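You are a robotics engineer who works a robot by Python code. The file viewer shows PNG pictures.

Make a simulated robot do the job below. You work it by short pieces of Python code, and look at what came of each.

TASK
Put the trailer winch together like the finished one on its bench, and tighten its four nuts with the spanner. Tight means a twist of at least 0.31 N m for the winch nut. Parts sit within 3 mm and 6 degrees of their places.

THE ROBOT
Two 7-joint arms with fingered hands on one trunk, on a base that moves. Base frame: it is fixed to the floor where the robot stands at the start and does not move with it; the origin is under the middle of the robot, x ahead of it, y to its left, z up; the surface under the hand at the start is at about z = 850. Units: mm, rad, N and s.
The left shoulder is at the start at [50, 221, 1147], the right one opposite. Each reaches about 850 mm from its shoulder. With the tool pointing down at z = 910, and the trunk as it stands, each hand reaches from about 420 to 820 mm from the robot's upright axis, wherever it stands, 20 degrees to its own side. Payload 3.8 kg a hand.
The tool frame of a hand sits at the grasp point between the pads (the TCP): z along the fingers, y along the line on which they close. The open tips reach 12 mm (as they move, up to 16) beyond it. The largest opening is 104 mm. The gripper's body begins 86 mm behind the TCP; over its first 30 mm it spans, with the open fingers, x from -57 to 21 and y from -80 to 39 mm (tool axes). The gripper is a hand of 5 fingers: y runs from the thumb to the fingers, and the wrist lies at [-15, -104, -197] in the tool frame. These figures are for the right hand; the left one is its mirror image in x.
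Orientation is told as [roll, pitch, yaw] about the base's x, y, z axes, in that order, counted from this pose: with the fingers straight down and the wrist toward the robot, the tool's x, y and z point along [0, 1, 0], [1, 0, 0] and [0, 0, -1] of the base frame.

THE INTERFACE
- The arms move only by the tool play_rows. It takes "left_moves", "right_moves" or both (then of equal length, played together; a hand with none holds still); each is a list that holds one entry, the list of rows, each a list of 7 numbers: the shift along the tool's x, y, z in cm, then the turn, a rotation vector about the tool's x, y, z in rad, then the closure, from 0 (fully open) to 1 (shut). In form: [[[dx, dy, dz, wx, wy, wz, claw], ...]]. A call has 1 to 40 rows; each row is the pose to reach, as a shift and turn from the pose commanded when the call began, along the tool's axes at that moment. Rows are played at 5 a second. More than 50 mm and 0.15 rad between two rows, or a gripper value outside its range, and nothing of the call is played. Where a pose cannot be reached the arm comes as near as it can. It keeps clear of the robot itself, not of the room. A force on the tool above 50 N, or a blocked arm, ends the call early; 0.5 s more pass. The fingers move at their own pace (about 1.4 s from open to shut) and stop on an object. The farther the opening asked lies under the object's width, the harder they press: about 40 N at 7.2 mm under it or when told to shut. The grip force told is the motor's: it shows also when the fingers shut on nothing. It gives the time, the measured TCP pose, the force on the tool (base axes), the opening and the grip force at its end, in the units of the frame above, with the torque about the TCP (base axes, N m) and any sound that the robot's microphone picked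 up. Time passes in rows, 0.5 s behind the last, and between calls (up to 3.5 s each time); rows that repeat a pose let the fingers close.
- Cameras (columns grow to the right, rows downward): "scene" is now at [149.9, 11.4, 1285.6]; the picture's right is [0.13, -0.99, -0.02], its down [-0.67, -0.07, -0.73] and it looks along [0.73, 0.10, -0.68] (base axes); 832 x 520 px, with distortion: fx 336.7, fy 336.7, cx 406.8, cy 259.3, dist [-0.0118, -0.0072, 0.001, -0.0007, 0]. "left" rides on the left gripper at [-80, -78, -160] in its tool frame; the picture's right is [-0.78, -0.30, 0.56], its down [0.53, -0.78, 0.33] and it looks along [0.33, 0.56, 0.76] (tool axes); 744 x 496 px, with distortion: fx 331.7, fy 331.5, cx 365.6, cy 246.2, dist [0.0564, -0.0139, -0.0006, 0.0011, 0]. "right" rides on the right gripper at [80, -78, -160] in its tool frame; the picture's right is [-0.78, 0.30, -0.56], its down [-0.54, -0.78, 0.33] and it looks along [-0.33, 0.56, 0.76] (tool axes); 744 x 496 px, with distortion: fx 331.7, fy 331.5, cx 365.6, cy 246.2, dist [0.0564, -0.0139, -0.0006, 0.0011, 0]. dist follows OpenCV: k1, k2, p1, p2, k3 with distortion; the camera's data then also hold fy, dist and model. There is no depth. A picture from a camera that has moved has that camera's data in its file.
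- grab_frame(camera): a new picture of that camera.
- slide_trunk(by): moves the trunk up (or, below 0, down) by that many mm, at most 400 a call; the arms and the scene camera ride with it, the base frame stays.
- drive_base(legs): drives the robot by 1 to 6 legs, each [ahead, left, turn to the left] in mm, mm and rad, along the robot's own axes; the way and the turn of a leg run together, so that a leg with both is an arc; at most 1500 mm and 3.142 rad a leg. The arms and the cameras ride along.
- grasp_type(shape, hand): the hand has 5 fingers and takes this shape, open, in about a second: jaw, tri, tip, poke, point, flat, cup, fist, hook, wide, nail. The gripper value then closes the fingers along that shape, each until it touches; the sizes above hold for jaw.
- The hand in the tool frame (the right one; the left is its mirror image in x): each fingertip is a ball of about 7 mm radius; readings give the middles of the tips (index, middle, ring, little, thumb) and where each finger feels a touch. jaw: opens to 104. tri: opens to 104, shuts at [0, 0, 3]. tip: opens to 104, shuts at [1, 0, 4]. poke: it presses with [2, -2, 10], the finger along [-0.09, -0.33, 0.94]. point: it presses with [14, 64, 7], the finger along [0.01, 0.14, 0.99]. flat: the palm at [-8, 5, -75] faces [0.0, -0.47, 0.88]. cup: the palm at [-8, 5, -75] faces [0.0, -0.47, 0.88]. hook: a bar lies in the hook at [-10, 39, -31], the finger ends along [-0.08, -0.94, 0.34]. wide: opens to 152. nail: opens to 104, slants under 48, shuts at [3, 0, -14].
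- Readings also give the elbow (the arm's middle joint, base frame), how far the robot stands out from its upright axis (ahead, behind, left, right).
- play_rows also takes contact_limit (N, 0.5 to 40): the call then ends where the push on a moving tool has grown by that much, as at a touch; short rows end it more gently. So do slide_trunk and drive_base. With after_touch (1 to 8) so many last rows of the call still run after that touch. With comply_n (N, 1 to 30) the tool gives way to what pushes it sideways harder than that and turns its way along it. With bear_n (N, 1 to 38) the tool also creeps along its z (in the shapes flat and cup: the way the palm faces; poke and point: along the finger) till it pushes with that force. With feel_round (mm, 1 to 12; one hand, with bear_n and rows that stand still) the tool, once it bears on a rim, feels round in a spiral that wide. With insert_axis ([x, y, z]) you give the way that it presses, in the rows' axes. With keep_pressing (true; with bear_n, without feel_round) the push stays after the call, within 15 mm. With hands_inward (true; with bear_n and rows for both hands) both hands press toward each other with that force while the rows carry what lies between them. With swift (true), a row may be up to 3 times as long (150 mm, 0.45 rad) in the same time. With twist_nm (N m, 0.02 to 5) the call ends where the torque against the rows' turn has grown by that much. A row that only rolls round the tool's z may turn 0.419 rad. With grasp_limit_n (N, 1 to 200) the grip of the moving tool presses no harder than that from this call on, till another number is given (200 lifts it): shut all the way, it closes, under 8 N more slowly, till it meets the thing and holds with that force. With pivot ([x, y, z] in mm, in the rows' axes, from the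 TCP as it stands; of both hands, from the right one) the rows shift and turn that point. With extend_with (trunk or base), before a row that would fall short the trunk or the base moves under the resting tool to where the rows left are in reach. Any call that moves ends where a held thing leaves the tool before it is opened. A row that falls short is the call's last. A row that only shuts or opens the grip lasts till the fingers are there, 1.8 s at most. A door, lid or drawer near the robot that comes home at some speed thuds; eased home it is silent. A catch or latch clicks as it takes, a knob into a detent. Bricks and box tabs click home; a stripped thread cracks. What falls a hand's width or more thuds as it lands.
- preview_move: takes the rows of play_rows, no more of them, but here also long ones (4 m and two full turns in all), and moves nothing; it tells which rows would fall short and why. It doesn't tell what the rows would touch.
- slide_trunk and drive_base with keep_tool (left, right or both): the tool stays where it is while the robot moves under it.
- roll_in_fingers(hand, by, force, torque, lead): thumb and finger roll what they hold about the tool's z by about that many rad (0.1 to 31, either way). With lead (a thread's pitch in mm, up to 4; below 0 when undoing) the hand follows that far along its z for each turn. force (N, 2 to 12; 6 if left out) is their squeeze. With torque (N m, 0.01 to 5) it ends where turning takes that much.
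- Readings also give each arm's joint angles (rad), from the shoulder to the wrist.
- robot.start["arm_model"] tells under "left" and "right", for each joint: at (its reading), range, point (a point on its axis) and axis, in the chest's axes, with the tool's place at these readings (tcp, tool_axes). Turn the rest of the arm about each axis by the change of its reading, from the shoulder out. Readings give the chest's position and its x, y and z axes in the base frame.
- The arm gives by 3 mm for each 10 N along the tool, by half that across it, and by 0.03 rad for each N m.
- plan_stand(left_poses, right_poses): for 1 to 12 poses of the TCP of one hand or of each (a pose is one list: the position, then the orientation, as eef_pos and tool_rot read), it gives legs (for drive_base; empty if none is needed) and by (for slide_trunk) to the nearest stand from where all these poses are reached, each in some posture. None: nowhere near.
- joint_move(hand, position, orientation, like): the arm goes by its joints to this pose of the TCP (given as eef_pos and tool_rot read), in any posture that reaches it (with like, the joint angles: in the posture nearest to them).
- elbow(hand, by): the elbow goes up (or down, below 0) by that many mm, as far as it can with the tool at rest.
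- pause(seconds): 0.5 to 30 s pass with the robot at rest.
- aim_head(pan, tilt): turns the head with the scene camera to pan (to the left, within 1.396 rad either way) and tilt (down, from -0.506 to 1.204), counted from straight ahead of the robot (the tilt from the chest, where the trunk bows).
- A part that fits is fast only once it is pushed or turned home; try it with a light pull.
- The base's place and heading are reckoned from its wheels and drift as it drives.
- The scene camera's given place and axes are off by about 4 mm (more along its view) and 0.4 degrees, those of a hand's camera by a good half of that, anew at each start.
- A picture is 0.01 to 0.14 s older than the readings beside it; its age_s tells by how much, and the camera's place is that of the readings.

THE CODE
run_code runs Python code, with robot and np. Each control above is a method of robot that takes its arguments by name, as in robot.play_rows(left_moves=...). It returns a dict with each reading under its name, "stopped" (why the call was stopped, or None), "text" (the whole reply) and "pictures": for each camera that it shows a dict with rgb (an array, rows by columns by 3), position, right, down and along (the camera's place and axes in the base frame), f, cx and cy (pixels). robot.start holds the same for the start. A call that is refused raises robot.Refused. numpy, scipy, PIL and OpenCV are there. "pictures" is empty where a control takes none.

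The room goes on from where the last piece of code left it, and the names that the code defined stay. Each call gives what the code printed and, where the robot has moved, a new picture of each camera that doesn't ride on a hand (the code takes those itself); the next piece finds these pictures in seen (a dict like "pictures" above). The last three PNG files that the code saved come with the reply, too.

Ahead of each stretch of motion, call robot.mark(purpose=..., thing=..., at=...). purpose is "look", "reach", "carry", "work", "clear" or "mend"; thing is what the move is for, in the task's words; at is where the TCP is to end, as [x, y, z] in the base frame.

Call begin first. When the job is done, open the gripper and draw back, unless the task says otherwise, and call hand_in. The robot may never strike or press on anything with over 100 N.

Request:
begin()

```text
The code runs in /workdir/runs/start0.
time: 0.0
left_eef_pos: [539.6, 244.7, 1171.1]
left_tool_rot: [-0.001, 0.002, -0.001]
left_wrist_force: [0.2, 0.1, -0.2]
left_wrist_torque: [-0.01, -0.04, 0.02]
left_gripper_width: 103.7
left_gripper_force: 0.1
left_shape: jaw
left_fingertips: [[-5.9, 57.9, 2.5], [10.8, 58.4, 3.8], [27.9, 59.5, 0.0], [42.5, 57.2, -19.3], [0.9, -58.7, 1.7]]
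left_joint angles: [1.426, 0.658, -0.452, 1.742, 0.887, -2.011, 0.515]
left_elbow: [287.3, 389.4, 1104.3]
right_eef_pos: [549.7, -149.5, 1241.9]
right_tool_rot: [-0.001, 0.001, 0.0]
right_wrist_force: [-0.6, -0.1, 0.6]
right_wrist_torque: [0.0, 0.03, -0.01]
right_gripper_width: 103.5
right_gripper_force: 0.0
right_shape: jaw
right_fingertips: [[6.7, 58.3, 2.4], [-10.9, 58.8, 4.0], [-28.8, 59.1, 0.5], [-43.3, 56.6, -18.9], [0.4, -59.1, 2.2]]
right_joint angles: [1.916, 0.569, -0.949, 1.497, -1.986, 1.888, -2.396]
right_elbow: [301.1, -360.0, 1218.3]
trunk travel left (down, up): [-225.0, 231.0]
robot x, y, heading: [-1.9, -1.5, 0.0]
stands out: [626.0, 316.0, 468.0, 438.0]
chest position: [10.8, 0.2, 1152.0]
chest axes: [[0.99, 0.0, -0.1411], [0.0, 1.0, 0.0], [0.1411, 0.0, 0.99]]
head pan, tilt: [0.127, 0.606]
at 0 s; pictures: scene
```

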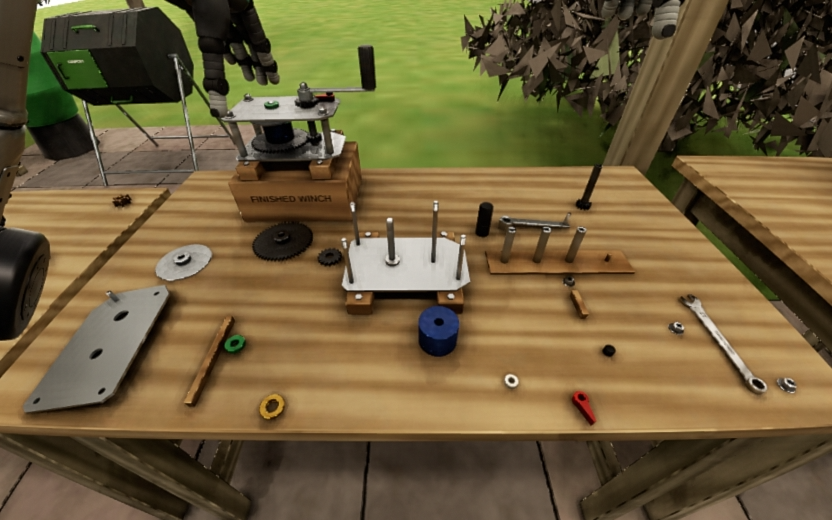

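```python
import numpy as np, cv2, json, os
from PIL import Image
print(os.getcwd(), os.listdir('.'))
print(robot.start.keys())
for k,v in robot.start.items():
    if k not in ('pictures','text'):
        print(k, v)
print([m for m in dir(robot) if not m.startswith('_')])
p=robot.start['pictures']
for c in p:
    print(c,{k:(v if k!='rgb' else v.shape) for k,v in p[c].items()})
L=robot.grab_frame(camera='left'); R=robot.grab_frame(camera='right')
print(L.keys()); print(L['text'])
Image.fromarray(L['pictures']['left']['rgb']).save('l.png')
Image.fromarray(R['pictures']['right']['rgb']).save('r.png')
s=p['scene']['rgb']
Image.fromarray(s).resize((1664,1040),Image.LANCZOS).save('s.png')
```

```text
/workdir/runs/start0 ['now.json', '.link', '.new', '.mark', '.shown', 'printed.txt', 'pics']
dict_keys(['stopped', 'text', 'time', 'left_eef_pos', 'left_tool_rot', 'left_wrist_force', 'left_wrist_torque', 'left_gripper_width', 'left_gripper_force', 'left_shape', 'left_fingertips', 'left_joint angles', 'left_elbow', 'right_eef_pos', 'right_tool_rot', 'right_wrist_force', 'right_wrist_torque', 'right_gripper_width', 'right_gripper_force', 'right_shape', 'right_fingertips', 'right_joint angles', 'right_elbow', 'trunk travel left (down, up)', 'robot x, y, heading', 'stands out', 'chest position', 'chest axes', 'head pan, tilt', 'pictures', 'arm_model'])
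stopped None
time 0.0
left_eef_pos [539.6, 244.7, 1171.1]
left_tool_rot [-0.001, 0.002, -0.001]
left_wrist_force [0.2, 0.1, -0.2]
left_wrist_torque [-0.01, -0.04, 0.02]
left_gripper_width 103.7
left_gripper_force 0.1
left_shape jaw
left_fingertips [[-5.9, 57.9, 2.5], [10.8, 58.4, 3.8], [27.9, 59.5, 0.0], [42.5, 57.2, -19.3], [0.9, -58.7, 1.7]]
left_joint angles [1.426, 0.658, -0.452, 1.742, 0.887, -2.011, 0.515]
left_elbow [287.3, 389.4, 1104.3]
right_eef_pos [549.7, -149.5, 1241.9]
right_tool_rot [-0.001, 0.001, 0.0]
right_wrist_force [-0.6, -0.1, 0.6]
right_wrist_torque [0.0, 0.03, -0.01]
right_gripper_width 103.5
right_gripper_force 0.0
right_shape jaw
right_fingertips [[6.7, 58.3, 2.4], [-10.9, 58.8, 4.0], [-28.8, 59.1, 0.5], [-43.3, 56.6, -18.9], [0.4, -59.1, 2.2]]
right_joint angles [1.916, 0.569, -0.949, 1.497, -1.986, 1.888, -2.396]
right_elbow [301.1, -360.0, 1218.3]
trunk travel left (down, up) [-225.0, 231.0]
robot x, y, heading [-1.9, -1.5, 0.0]
stands out [626.0, 316.0, 468.0, 438.0]
chest position [10.8, 0.2, 1152.0]
chest axes [[0.99, 0.0, -0.1411], [0.0, 1.0, 0.0], [0.1411, 0.0, 0.99]]
head pan, tilt [0.127, 0.606]
arm_model {'left': {'at': [1.42576, 0.65729, -0.45274, 1.74219, 0.8875, -2.0101, 0.5147], 'range': [[-1.15192, 2.96706], [-0.40143, 2.56563], [-2.56563, 2.56563], [0.03491, 2.51327], [-2.86234, 2.86234], [-2.00713, 2.00713], [-3.00197, 3.00197]], 'point': [[39.6, 152.0, 0.2], [39.6, 221.1, 0.2], [108.3, 274.6, -9.8], [280.0, 389.2, -7.9], [331.6, 358.6, 83.1], [388.4, 259.2, 274.5], [427.4, 259.2, 235.7]], 'axis': [[0.0, -1.0, 0.0], [0.1442, 0.0, 0.9895], [-0.7834, -0.611, 0.1142], [0.4806, -0.7119, -0.5121], [-0.2548, 0.4455, -0.8583], [-0.3473, -0.8705, -0.3488], [-0.7085, -0.0001, 0.7057]], 'slides': [False, False, False, False, False, False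, False], 'tcp': [519.6, 244.2, 94.0], 'tool_axes': [[-0.0002, 1.0, 0.0], [0.99, 0.0002, 0.1411], [0.1411, 0.0, -0.99]]}, 'right': {'at': [1.91585, 0.56828, -0.94859, 1.49802, -1.98653, 1.88897, -2.39669], 'range': [[-1.15192, 2.96706], [-0.40143, 2.56563], [-2.56563, 2.56563], [0.03491, 2.51327], [-2.86234, 2.86234], [-2.00713, 2.00713], [-3.00197, 3.00197]], 'point': [[39.6, -152.1, 0.2], [39.6, -221.1, 0.2], [109.1, -268.3, 25.2], [277.6, -358.0, 104.1], [329.0, -307.8, 186.1], [389.5, -164.2, 345.7], [428.4, -164.2, 306.8]], 'axis': [[0.0, -1.0, 0.0], [0.3385, 0.0, -0.941], [0.7931, -0.5382, 0.2853], [-0.5702, -0.4912, 0.6585], [0.2713, 0.644, 0.7153], [-0.4791, 0.735, -0.4799], [0.708, 0.0004, -0.7062]], 'slides': [False, False, False, False, False, False, False], 'tcp': [520.6, -149.1, 165.0], 'tool_axes': [[-0.0005, 1.0, 0.0001], [0.9901, 0.0004, 0.1405], [0.1405, 0.0002, -0.9901]]}}
['Refused', 'start']
scene {'position': array([ 149.9,   11.4, 1285.6]), 'right': array([ 0.1259, -0.9919, -0.0179]), 'down': array([-0.6746, -0.0723, -0.7347]), 'along': array([ 0.7274,  0.1046, -0.6782]), 'f': 336.7, 'cx': 406.8, 'cy': 259.3, 'fy': 336.7, 'dist': array([-0.0118, -0.0072,  0.001 , -0.0007,  0.    ]), 'model': 'radial', 'age_s': 0.04, 'rgb': (520, 832, 3)}
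right {'position': array([ 471.8,  -67.5, 1402. ]), 'right': array([ 0.2966, -0.7762,  0.5564]), 'down': array([-0.7764, -0.5352, -0.3327]), 'along': array([ 0.5561, -0.3334, -0.7614]), 'f': 331.7, 'cx': 365.6, 'cy': 246.2, 'fy': 331.5, 'dist': array([ 0.0564, -0.0139, -0.0006,  0.0011,  0.    ]), 'model': 'radial', 'age_s': 0.026, 'rgb': (496, 744, 3)}
left {'position': array([ 461.2,  163.9, 1333.3]), 'right': array([-0.2963, -0.776 , -0.5568]), 'down': array([-0.7768,  0.5351, -0.3322]), 'along': array([ 0.5557,  0.3342, -0.7612]), 'f': 331.7, 'cx': 365.6, 'cy': 246.2, 'fy': 331.5, 'dist': array([ 0.0564, -0.0139, -0.0006,  0.0011,  0.    ]), 'model': 'radial', 'age_s': 0.029, 'rgb': (496, 744, 3)}
dict_keys(['stopped', 'text', 'taken', 'pictures'])
taken
at 0 s; pictures: l.png, r.png, s.png
```

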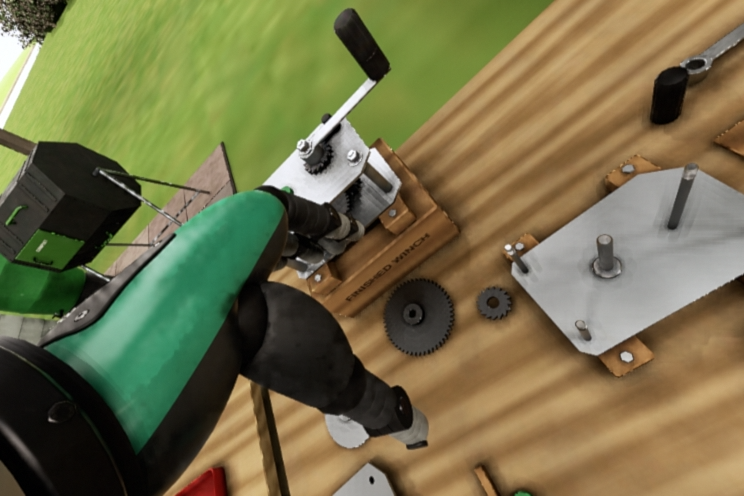

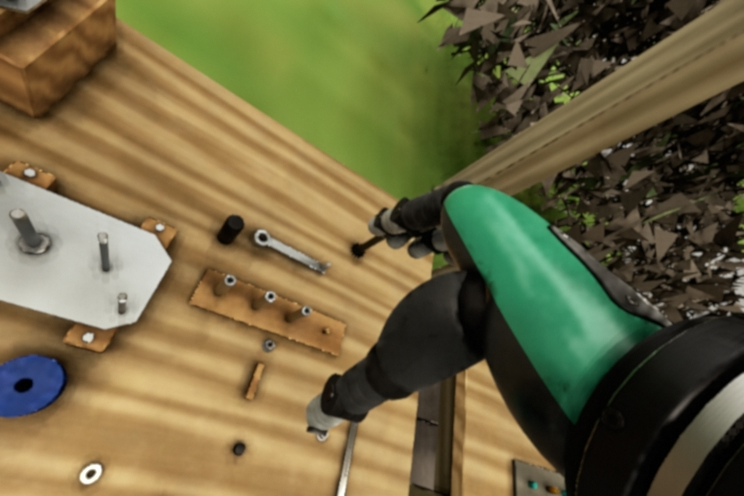

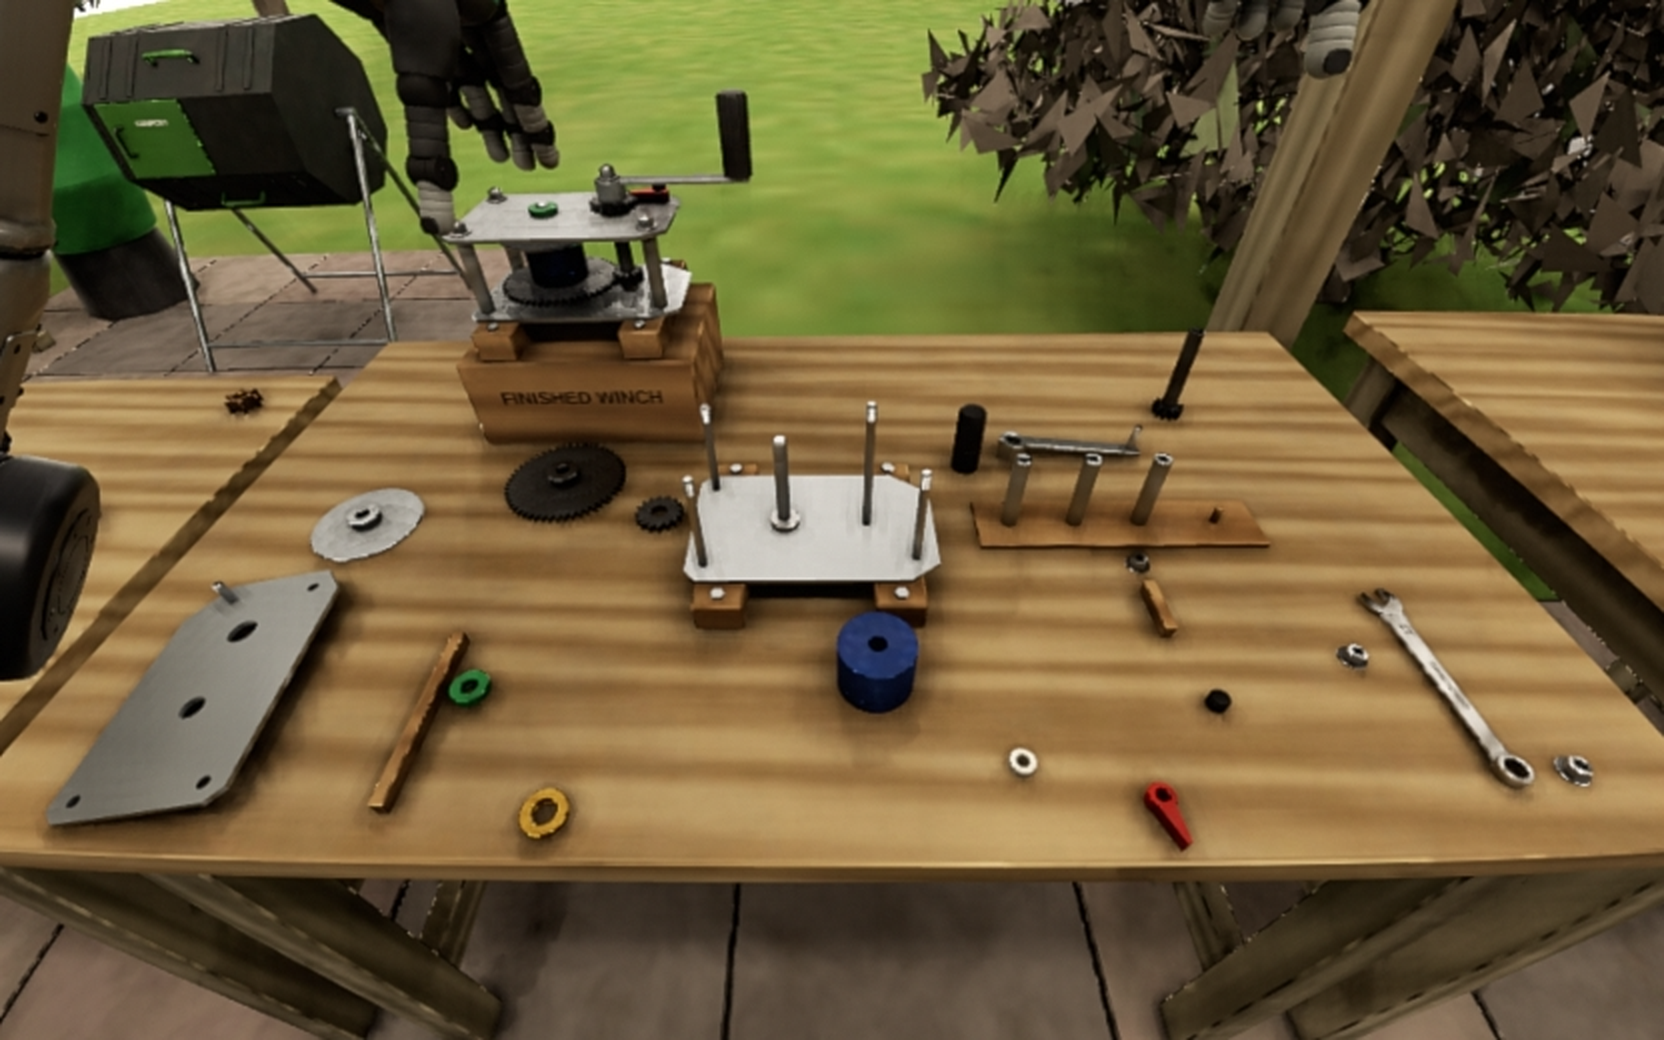

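```python
def crop(img,x0,y0,x1,y1,s,name=None,gamma=1.0):
    a=img[y0:y1,x0:x1].astype(np.float32)/255
    a=(a**gamma*255).astype(np.uint8)
    im=Image.fromarray(a).resize((int((x1-x0)*s),int((y1-y0)*s)),Image.BICUBIC)
    if name: im.save(name)
    return im
S0=robot.start['pictures']['scene']; L0=L['pictures']['left']; R0=R['pictures']['right']
crop(S0['rgb'],210,35,390,225,6,'a.png',0.7)
crop(L0['rgb'],250,0,530,370,4,'b.png',0.7)
crop(S0['rgb'],460,150,680,330,6,'c.png',0.8)
print(open('now.json').read()[:1500]); print(os.listdir('pics'))
```

```text
{"scene": "pics/001_scene"}
['001_scene.png', '002_left.png', '000_scene.png', '000_left.json', '003_right.png', '000_left.png', '000_scene.json', '000_right.png', '002_left.json', '003_right.json', '001_scene.json', '000_right.json']
at 0 s; pictures: a.png, b.png, c.png
```

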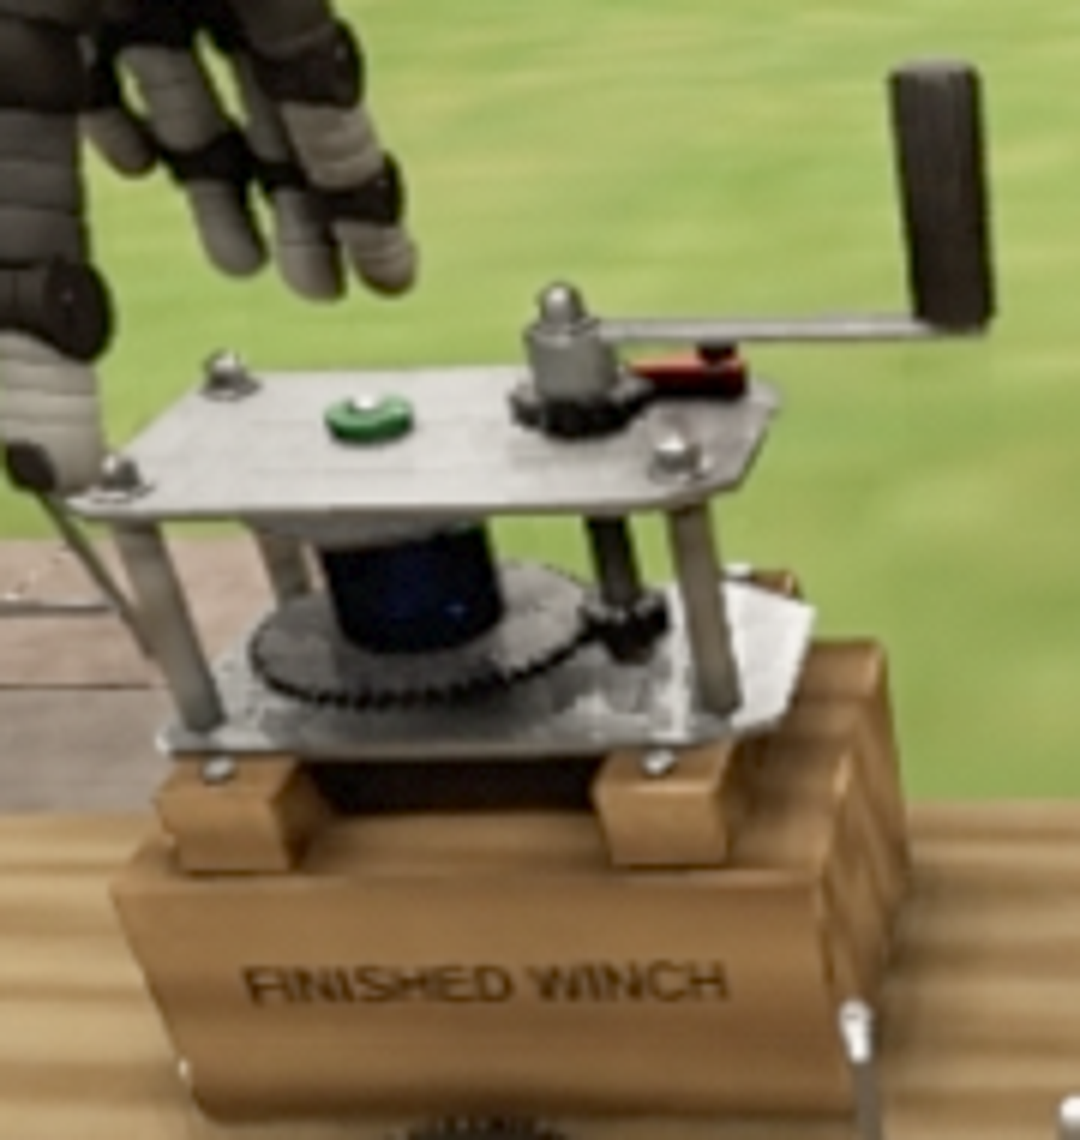

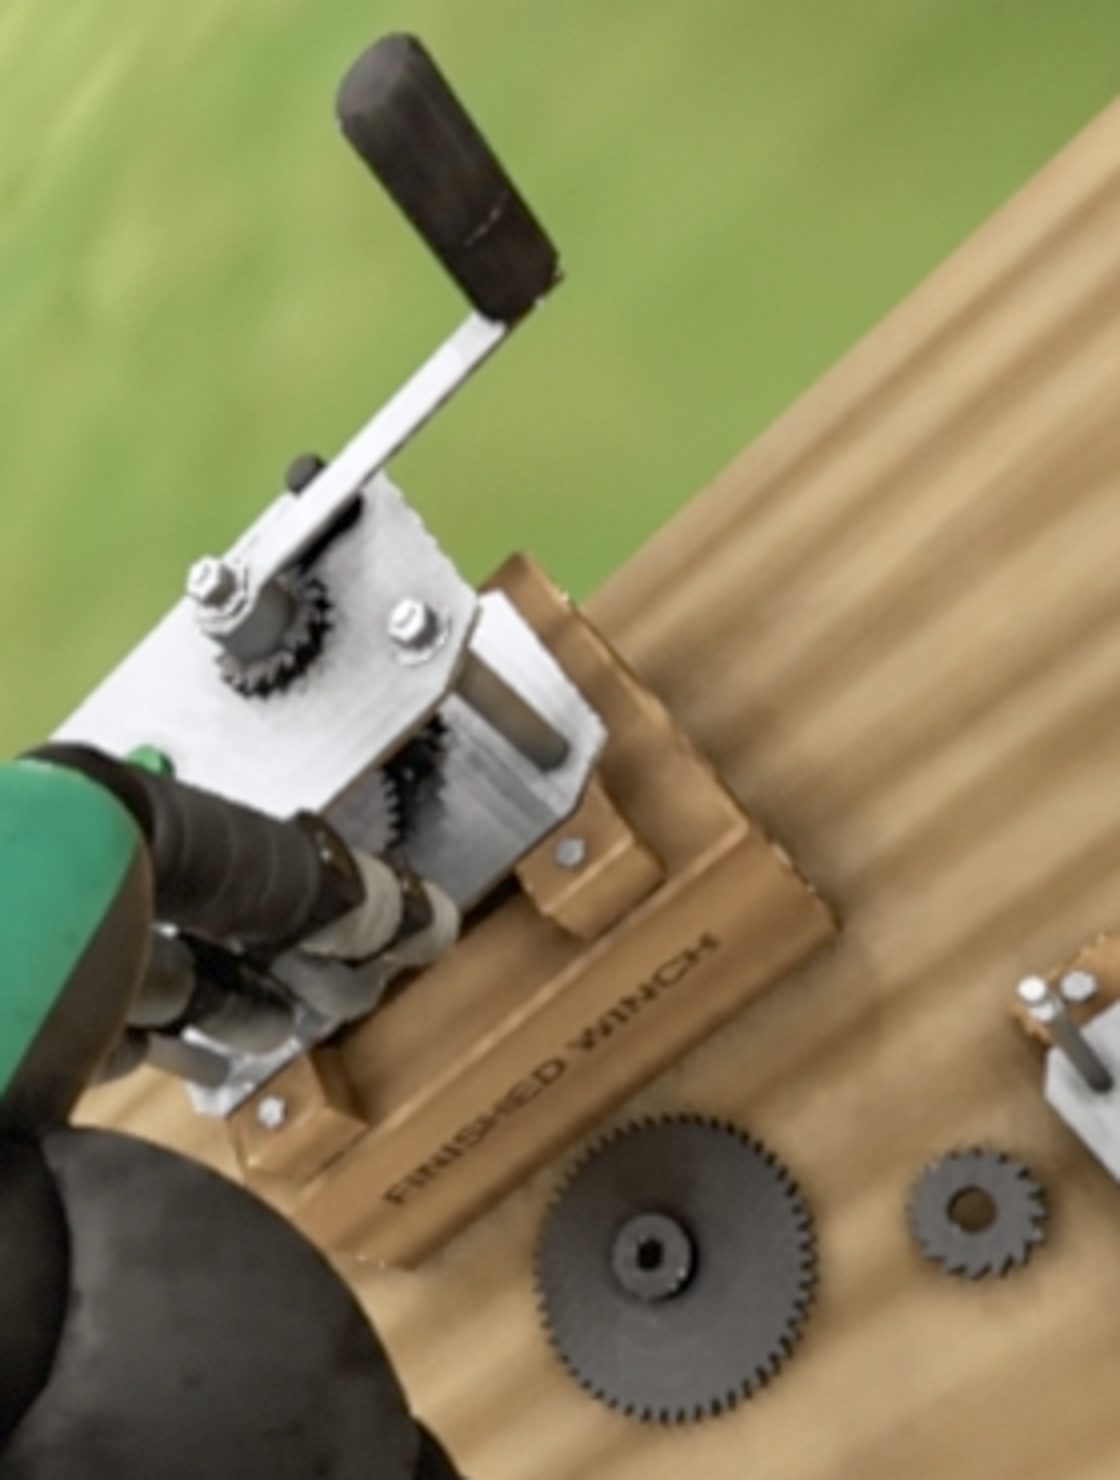

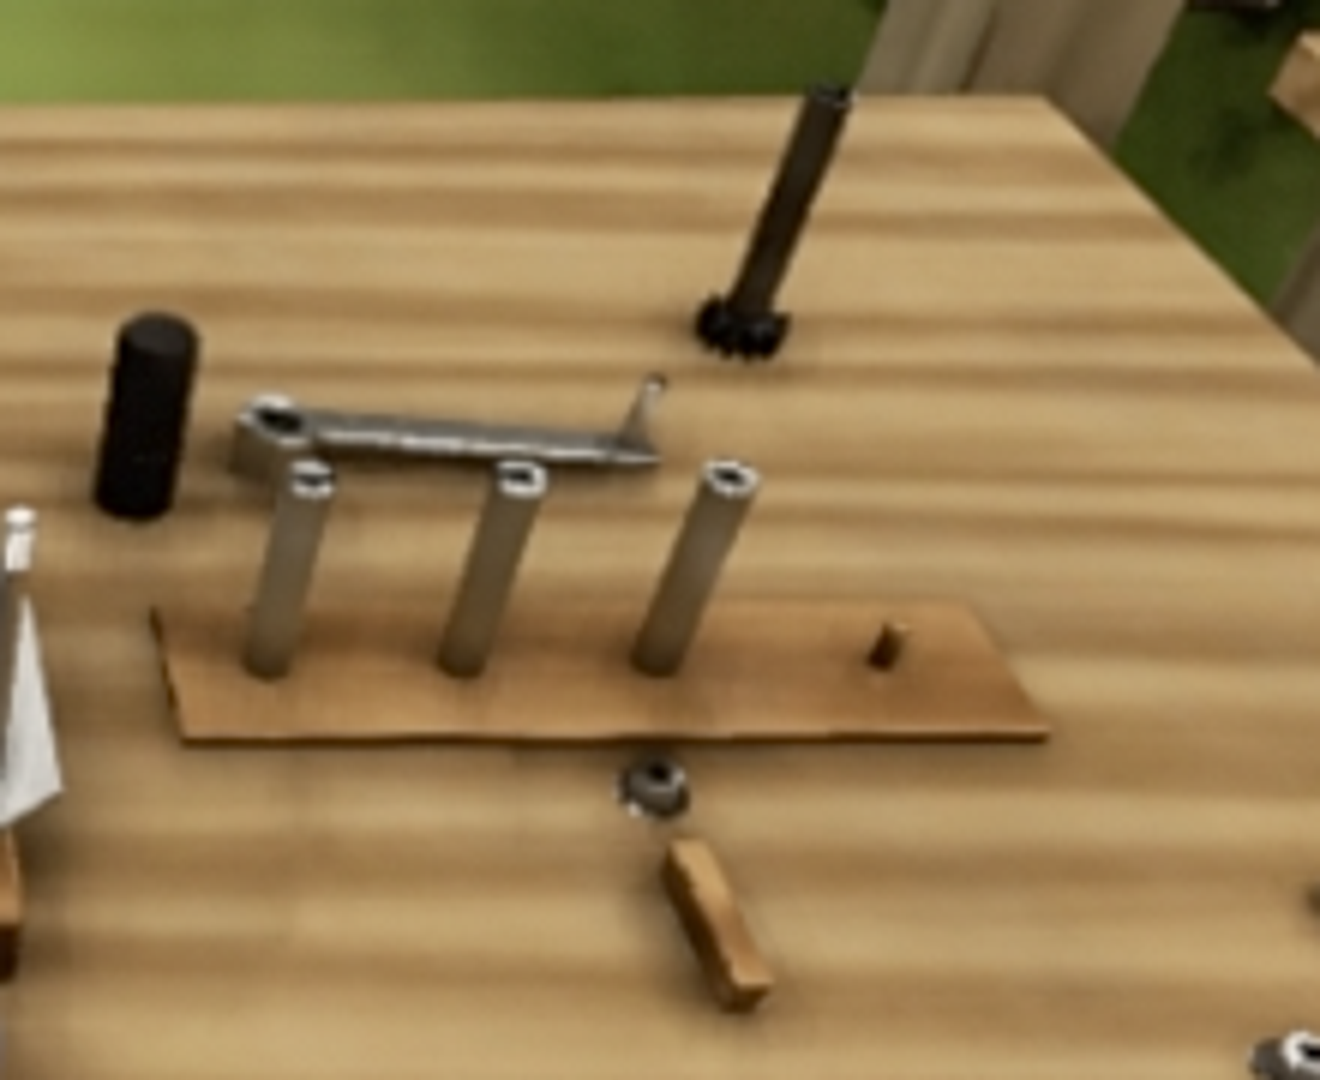

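```python
crop(S0['rgb'],320,185,520,400,6,'a.png',0.8)
crop(S0['rgb'],490,270,820,440,5,'b.png',0.8)
crop(S0['rgb'],10,210,350,430,5,'c.png',0.8)
```

```text
at 0 s; pictures: a.png, b.png, c.png
```

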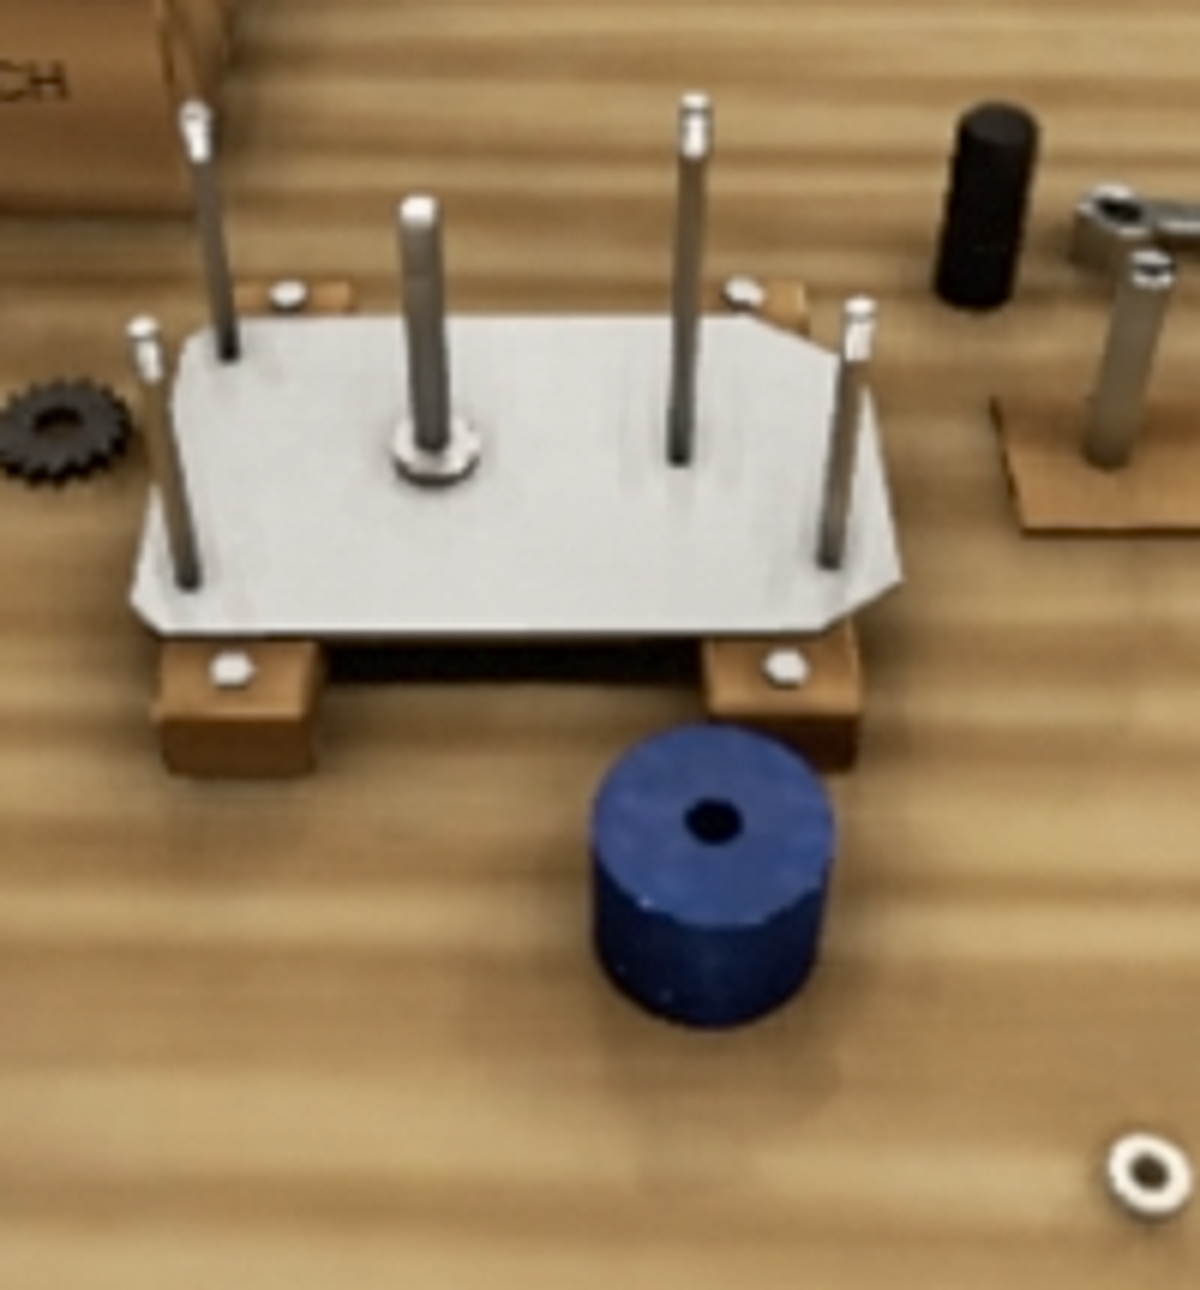

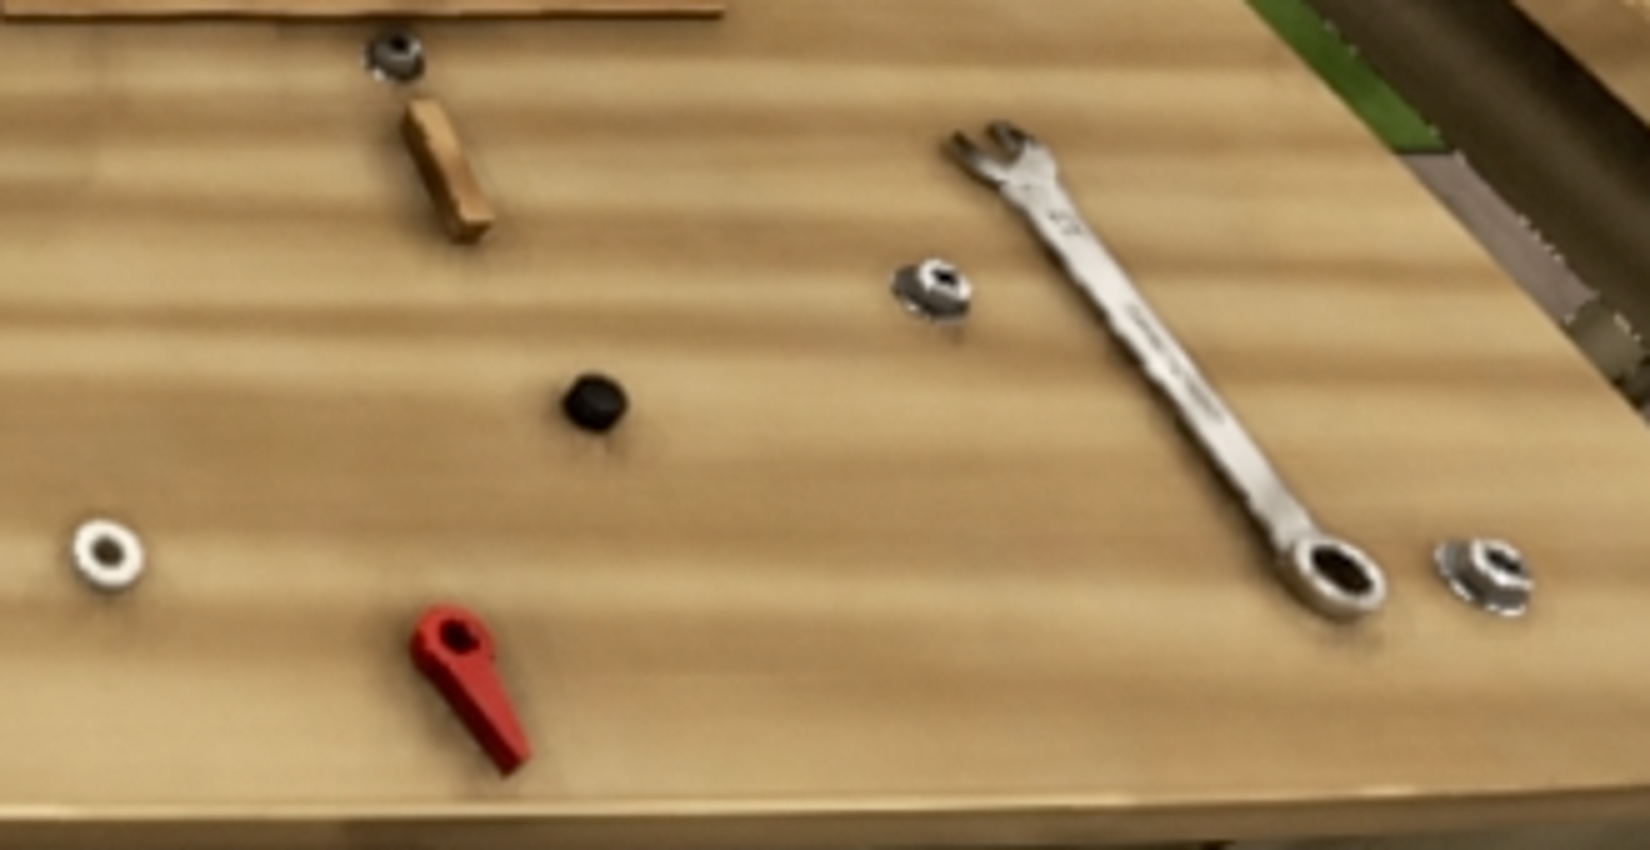

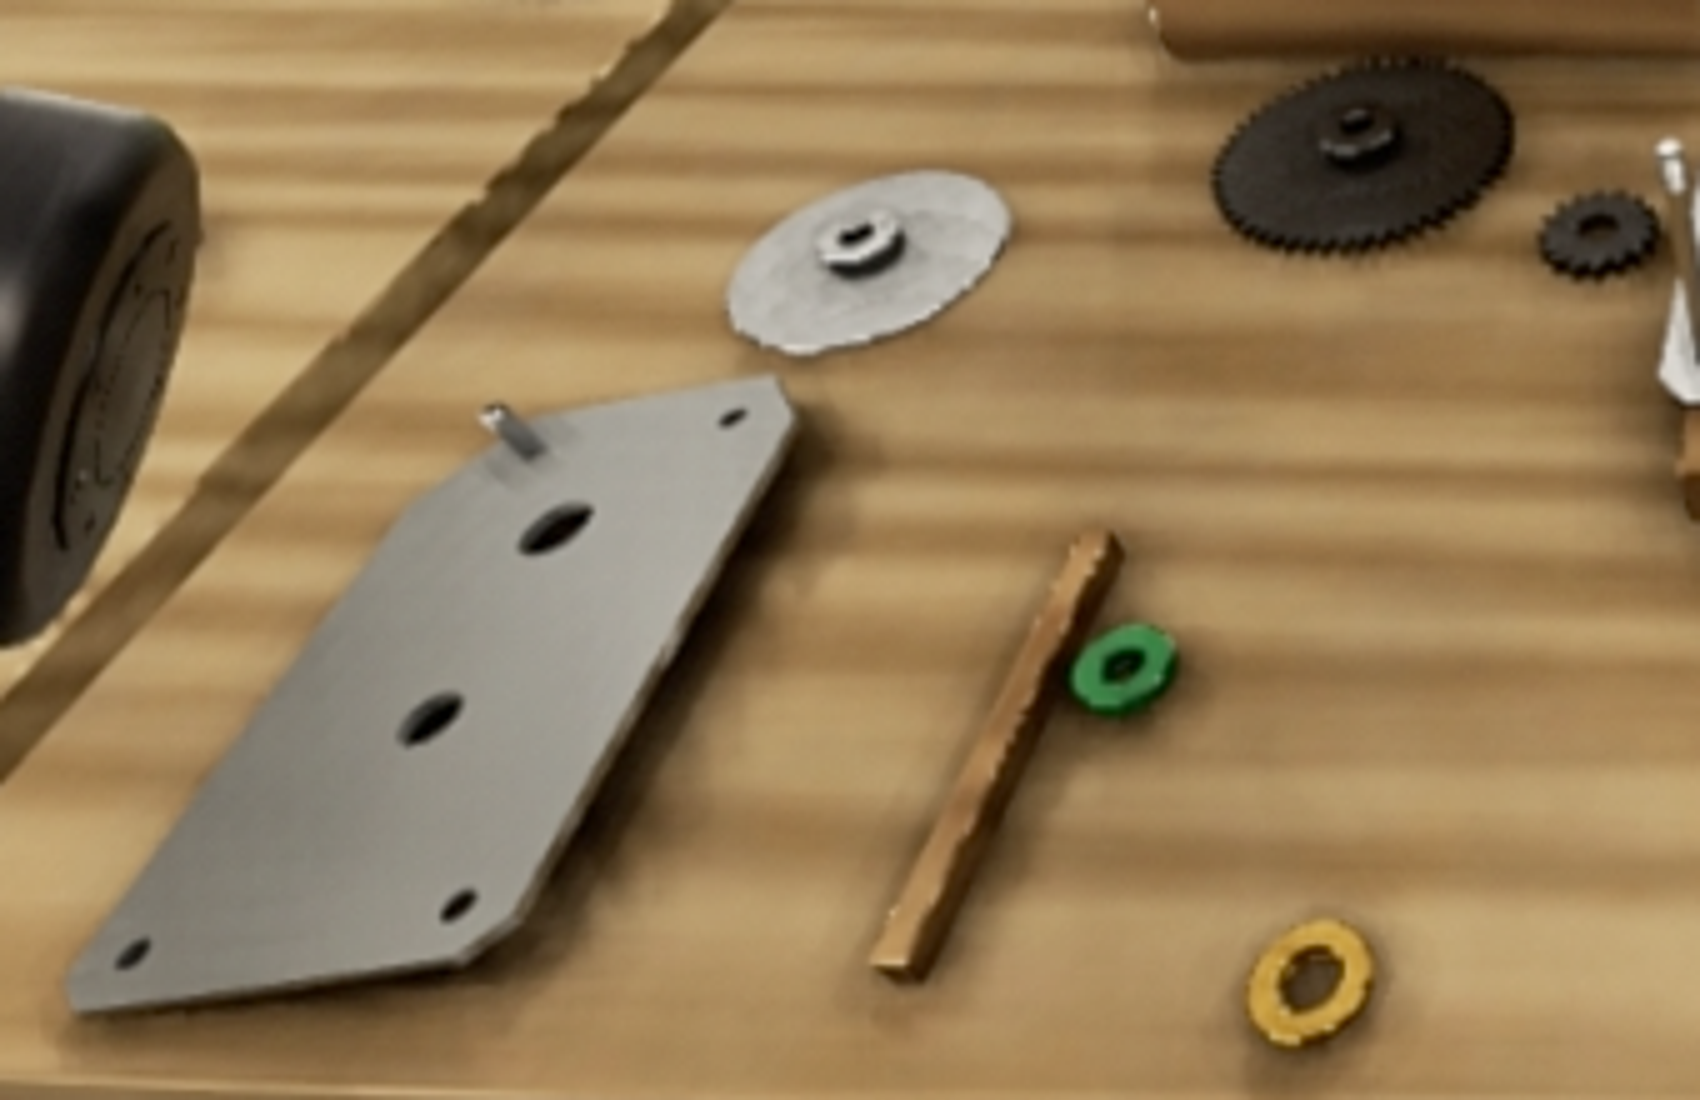

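```python
crop(R0['rgb'],180,190,420,496,5,'a.png',0.8)
crop(R0['rgb'],0,150,200,496,4,'b.png',0.8)
crop(L0['rgb'],470,20,744,390,4,'c.png',0.8)
```

```text
at 0 s; pictures: a.png, b.png, c.png
```

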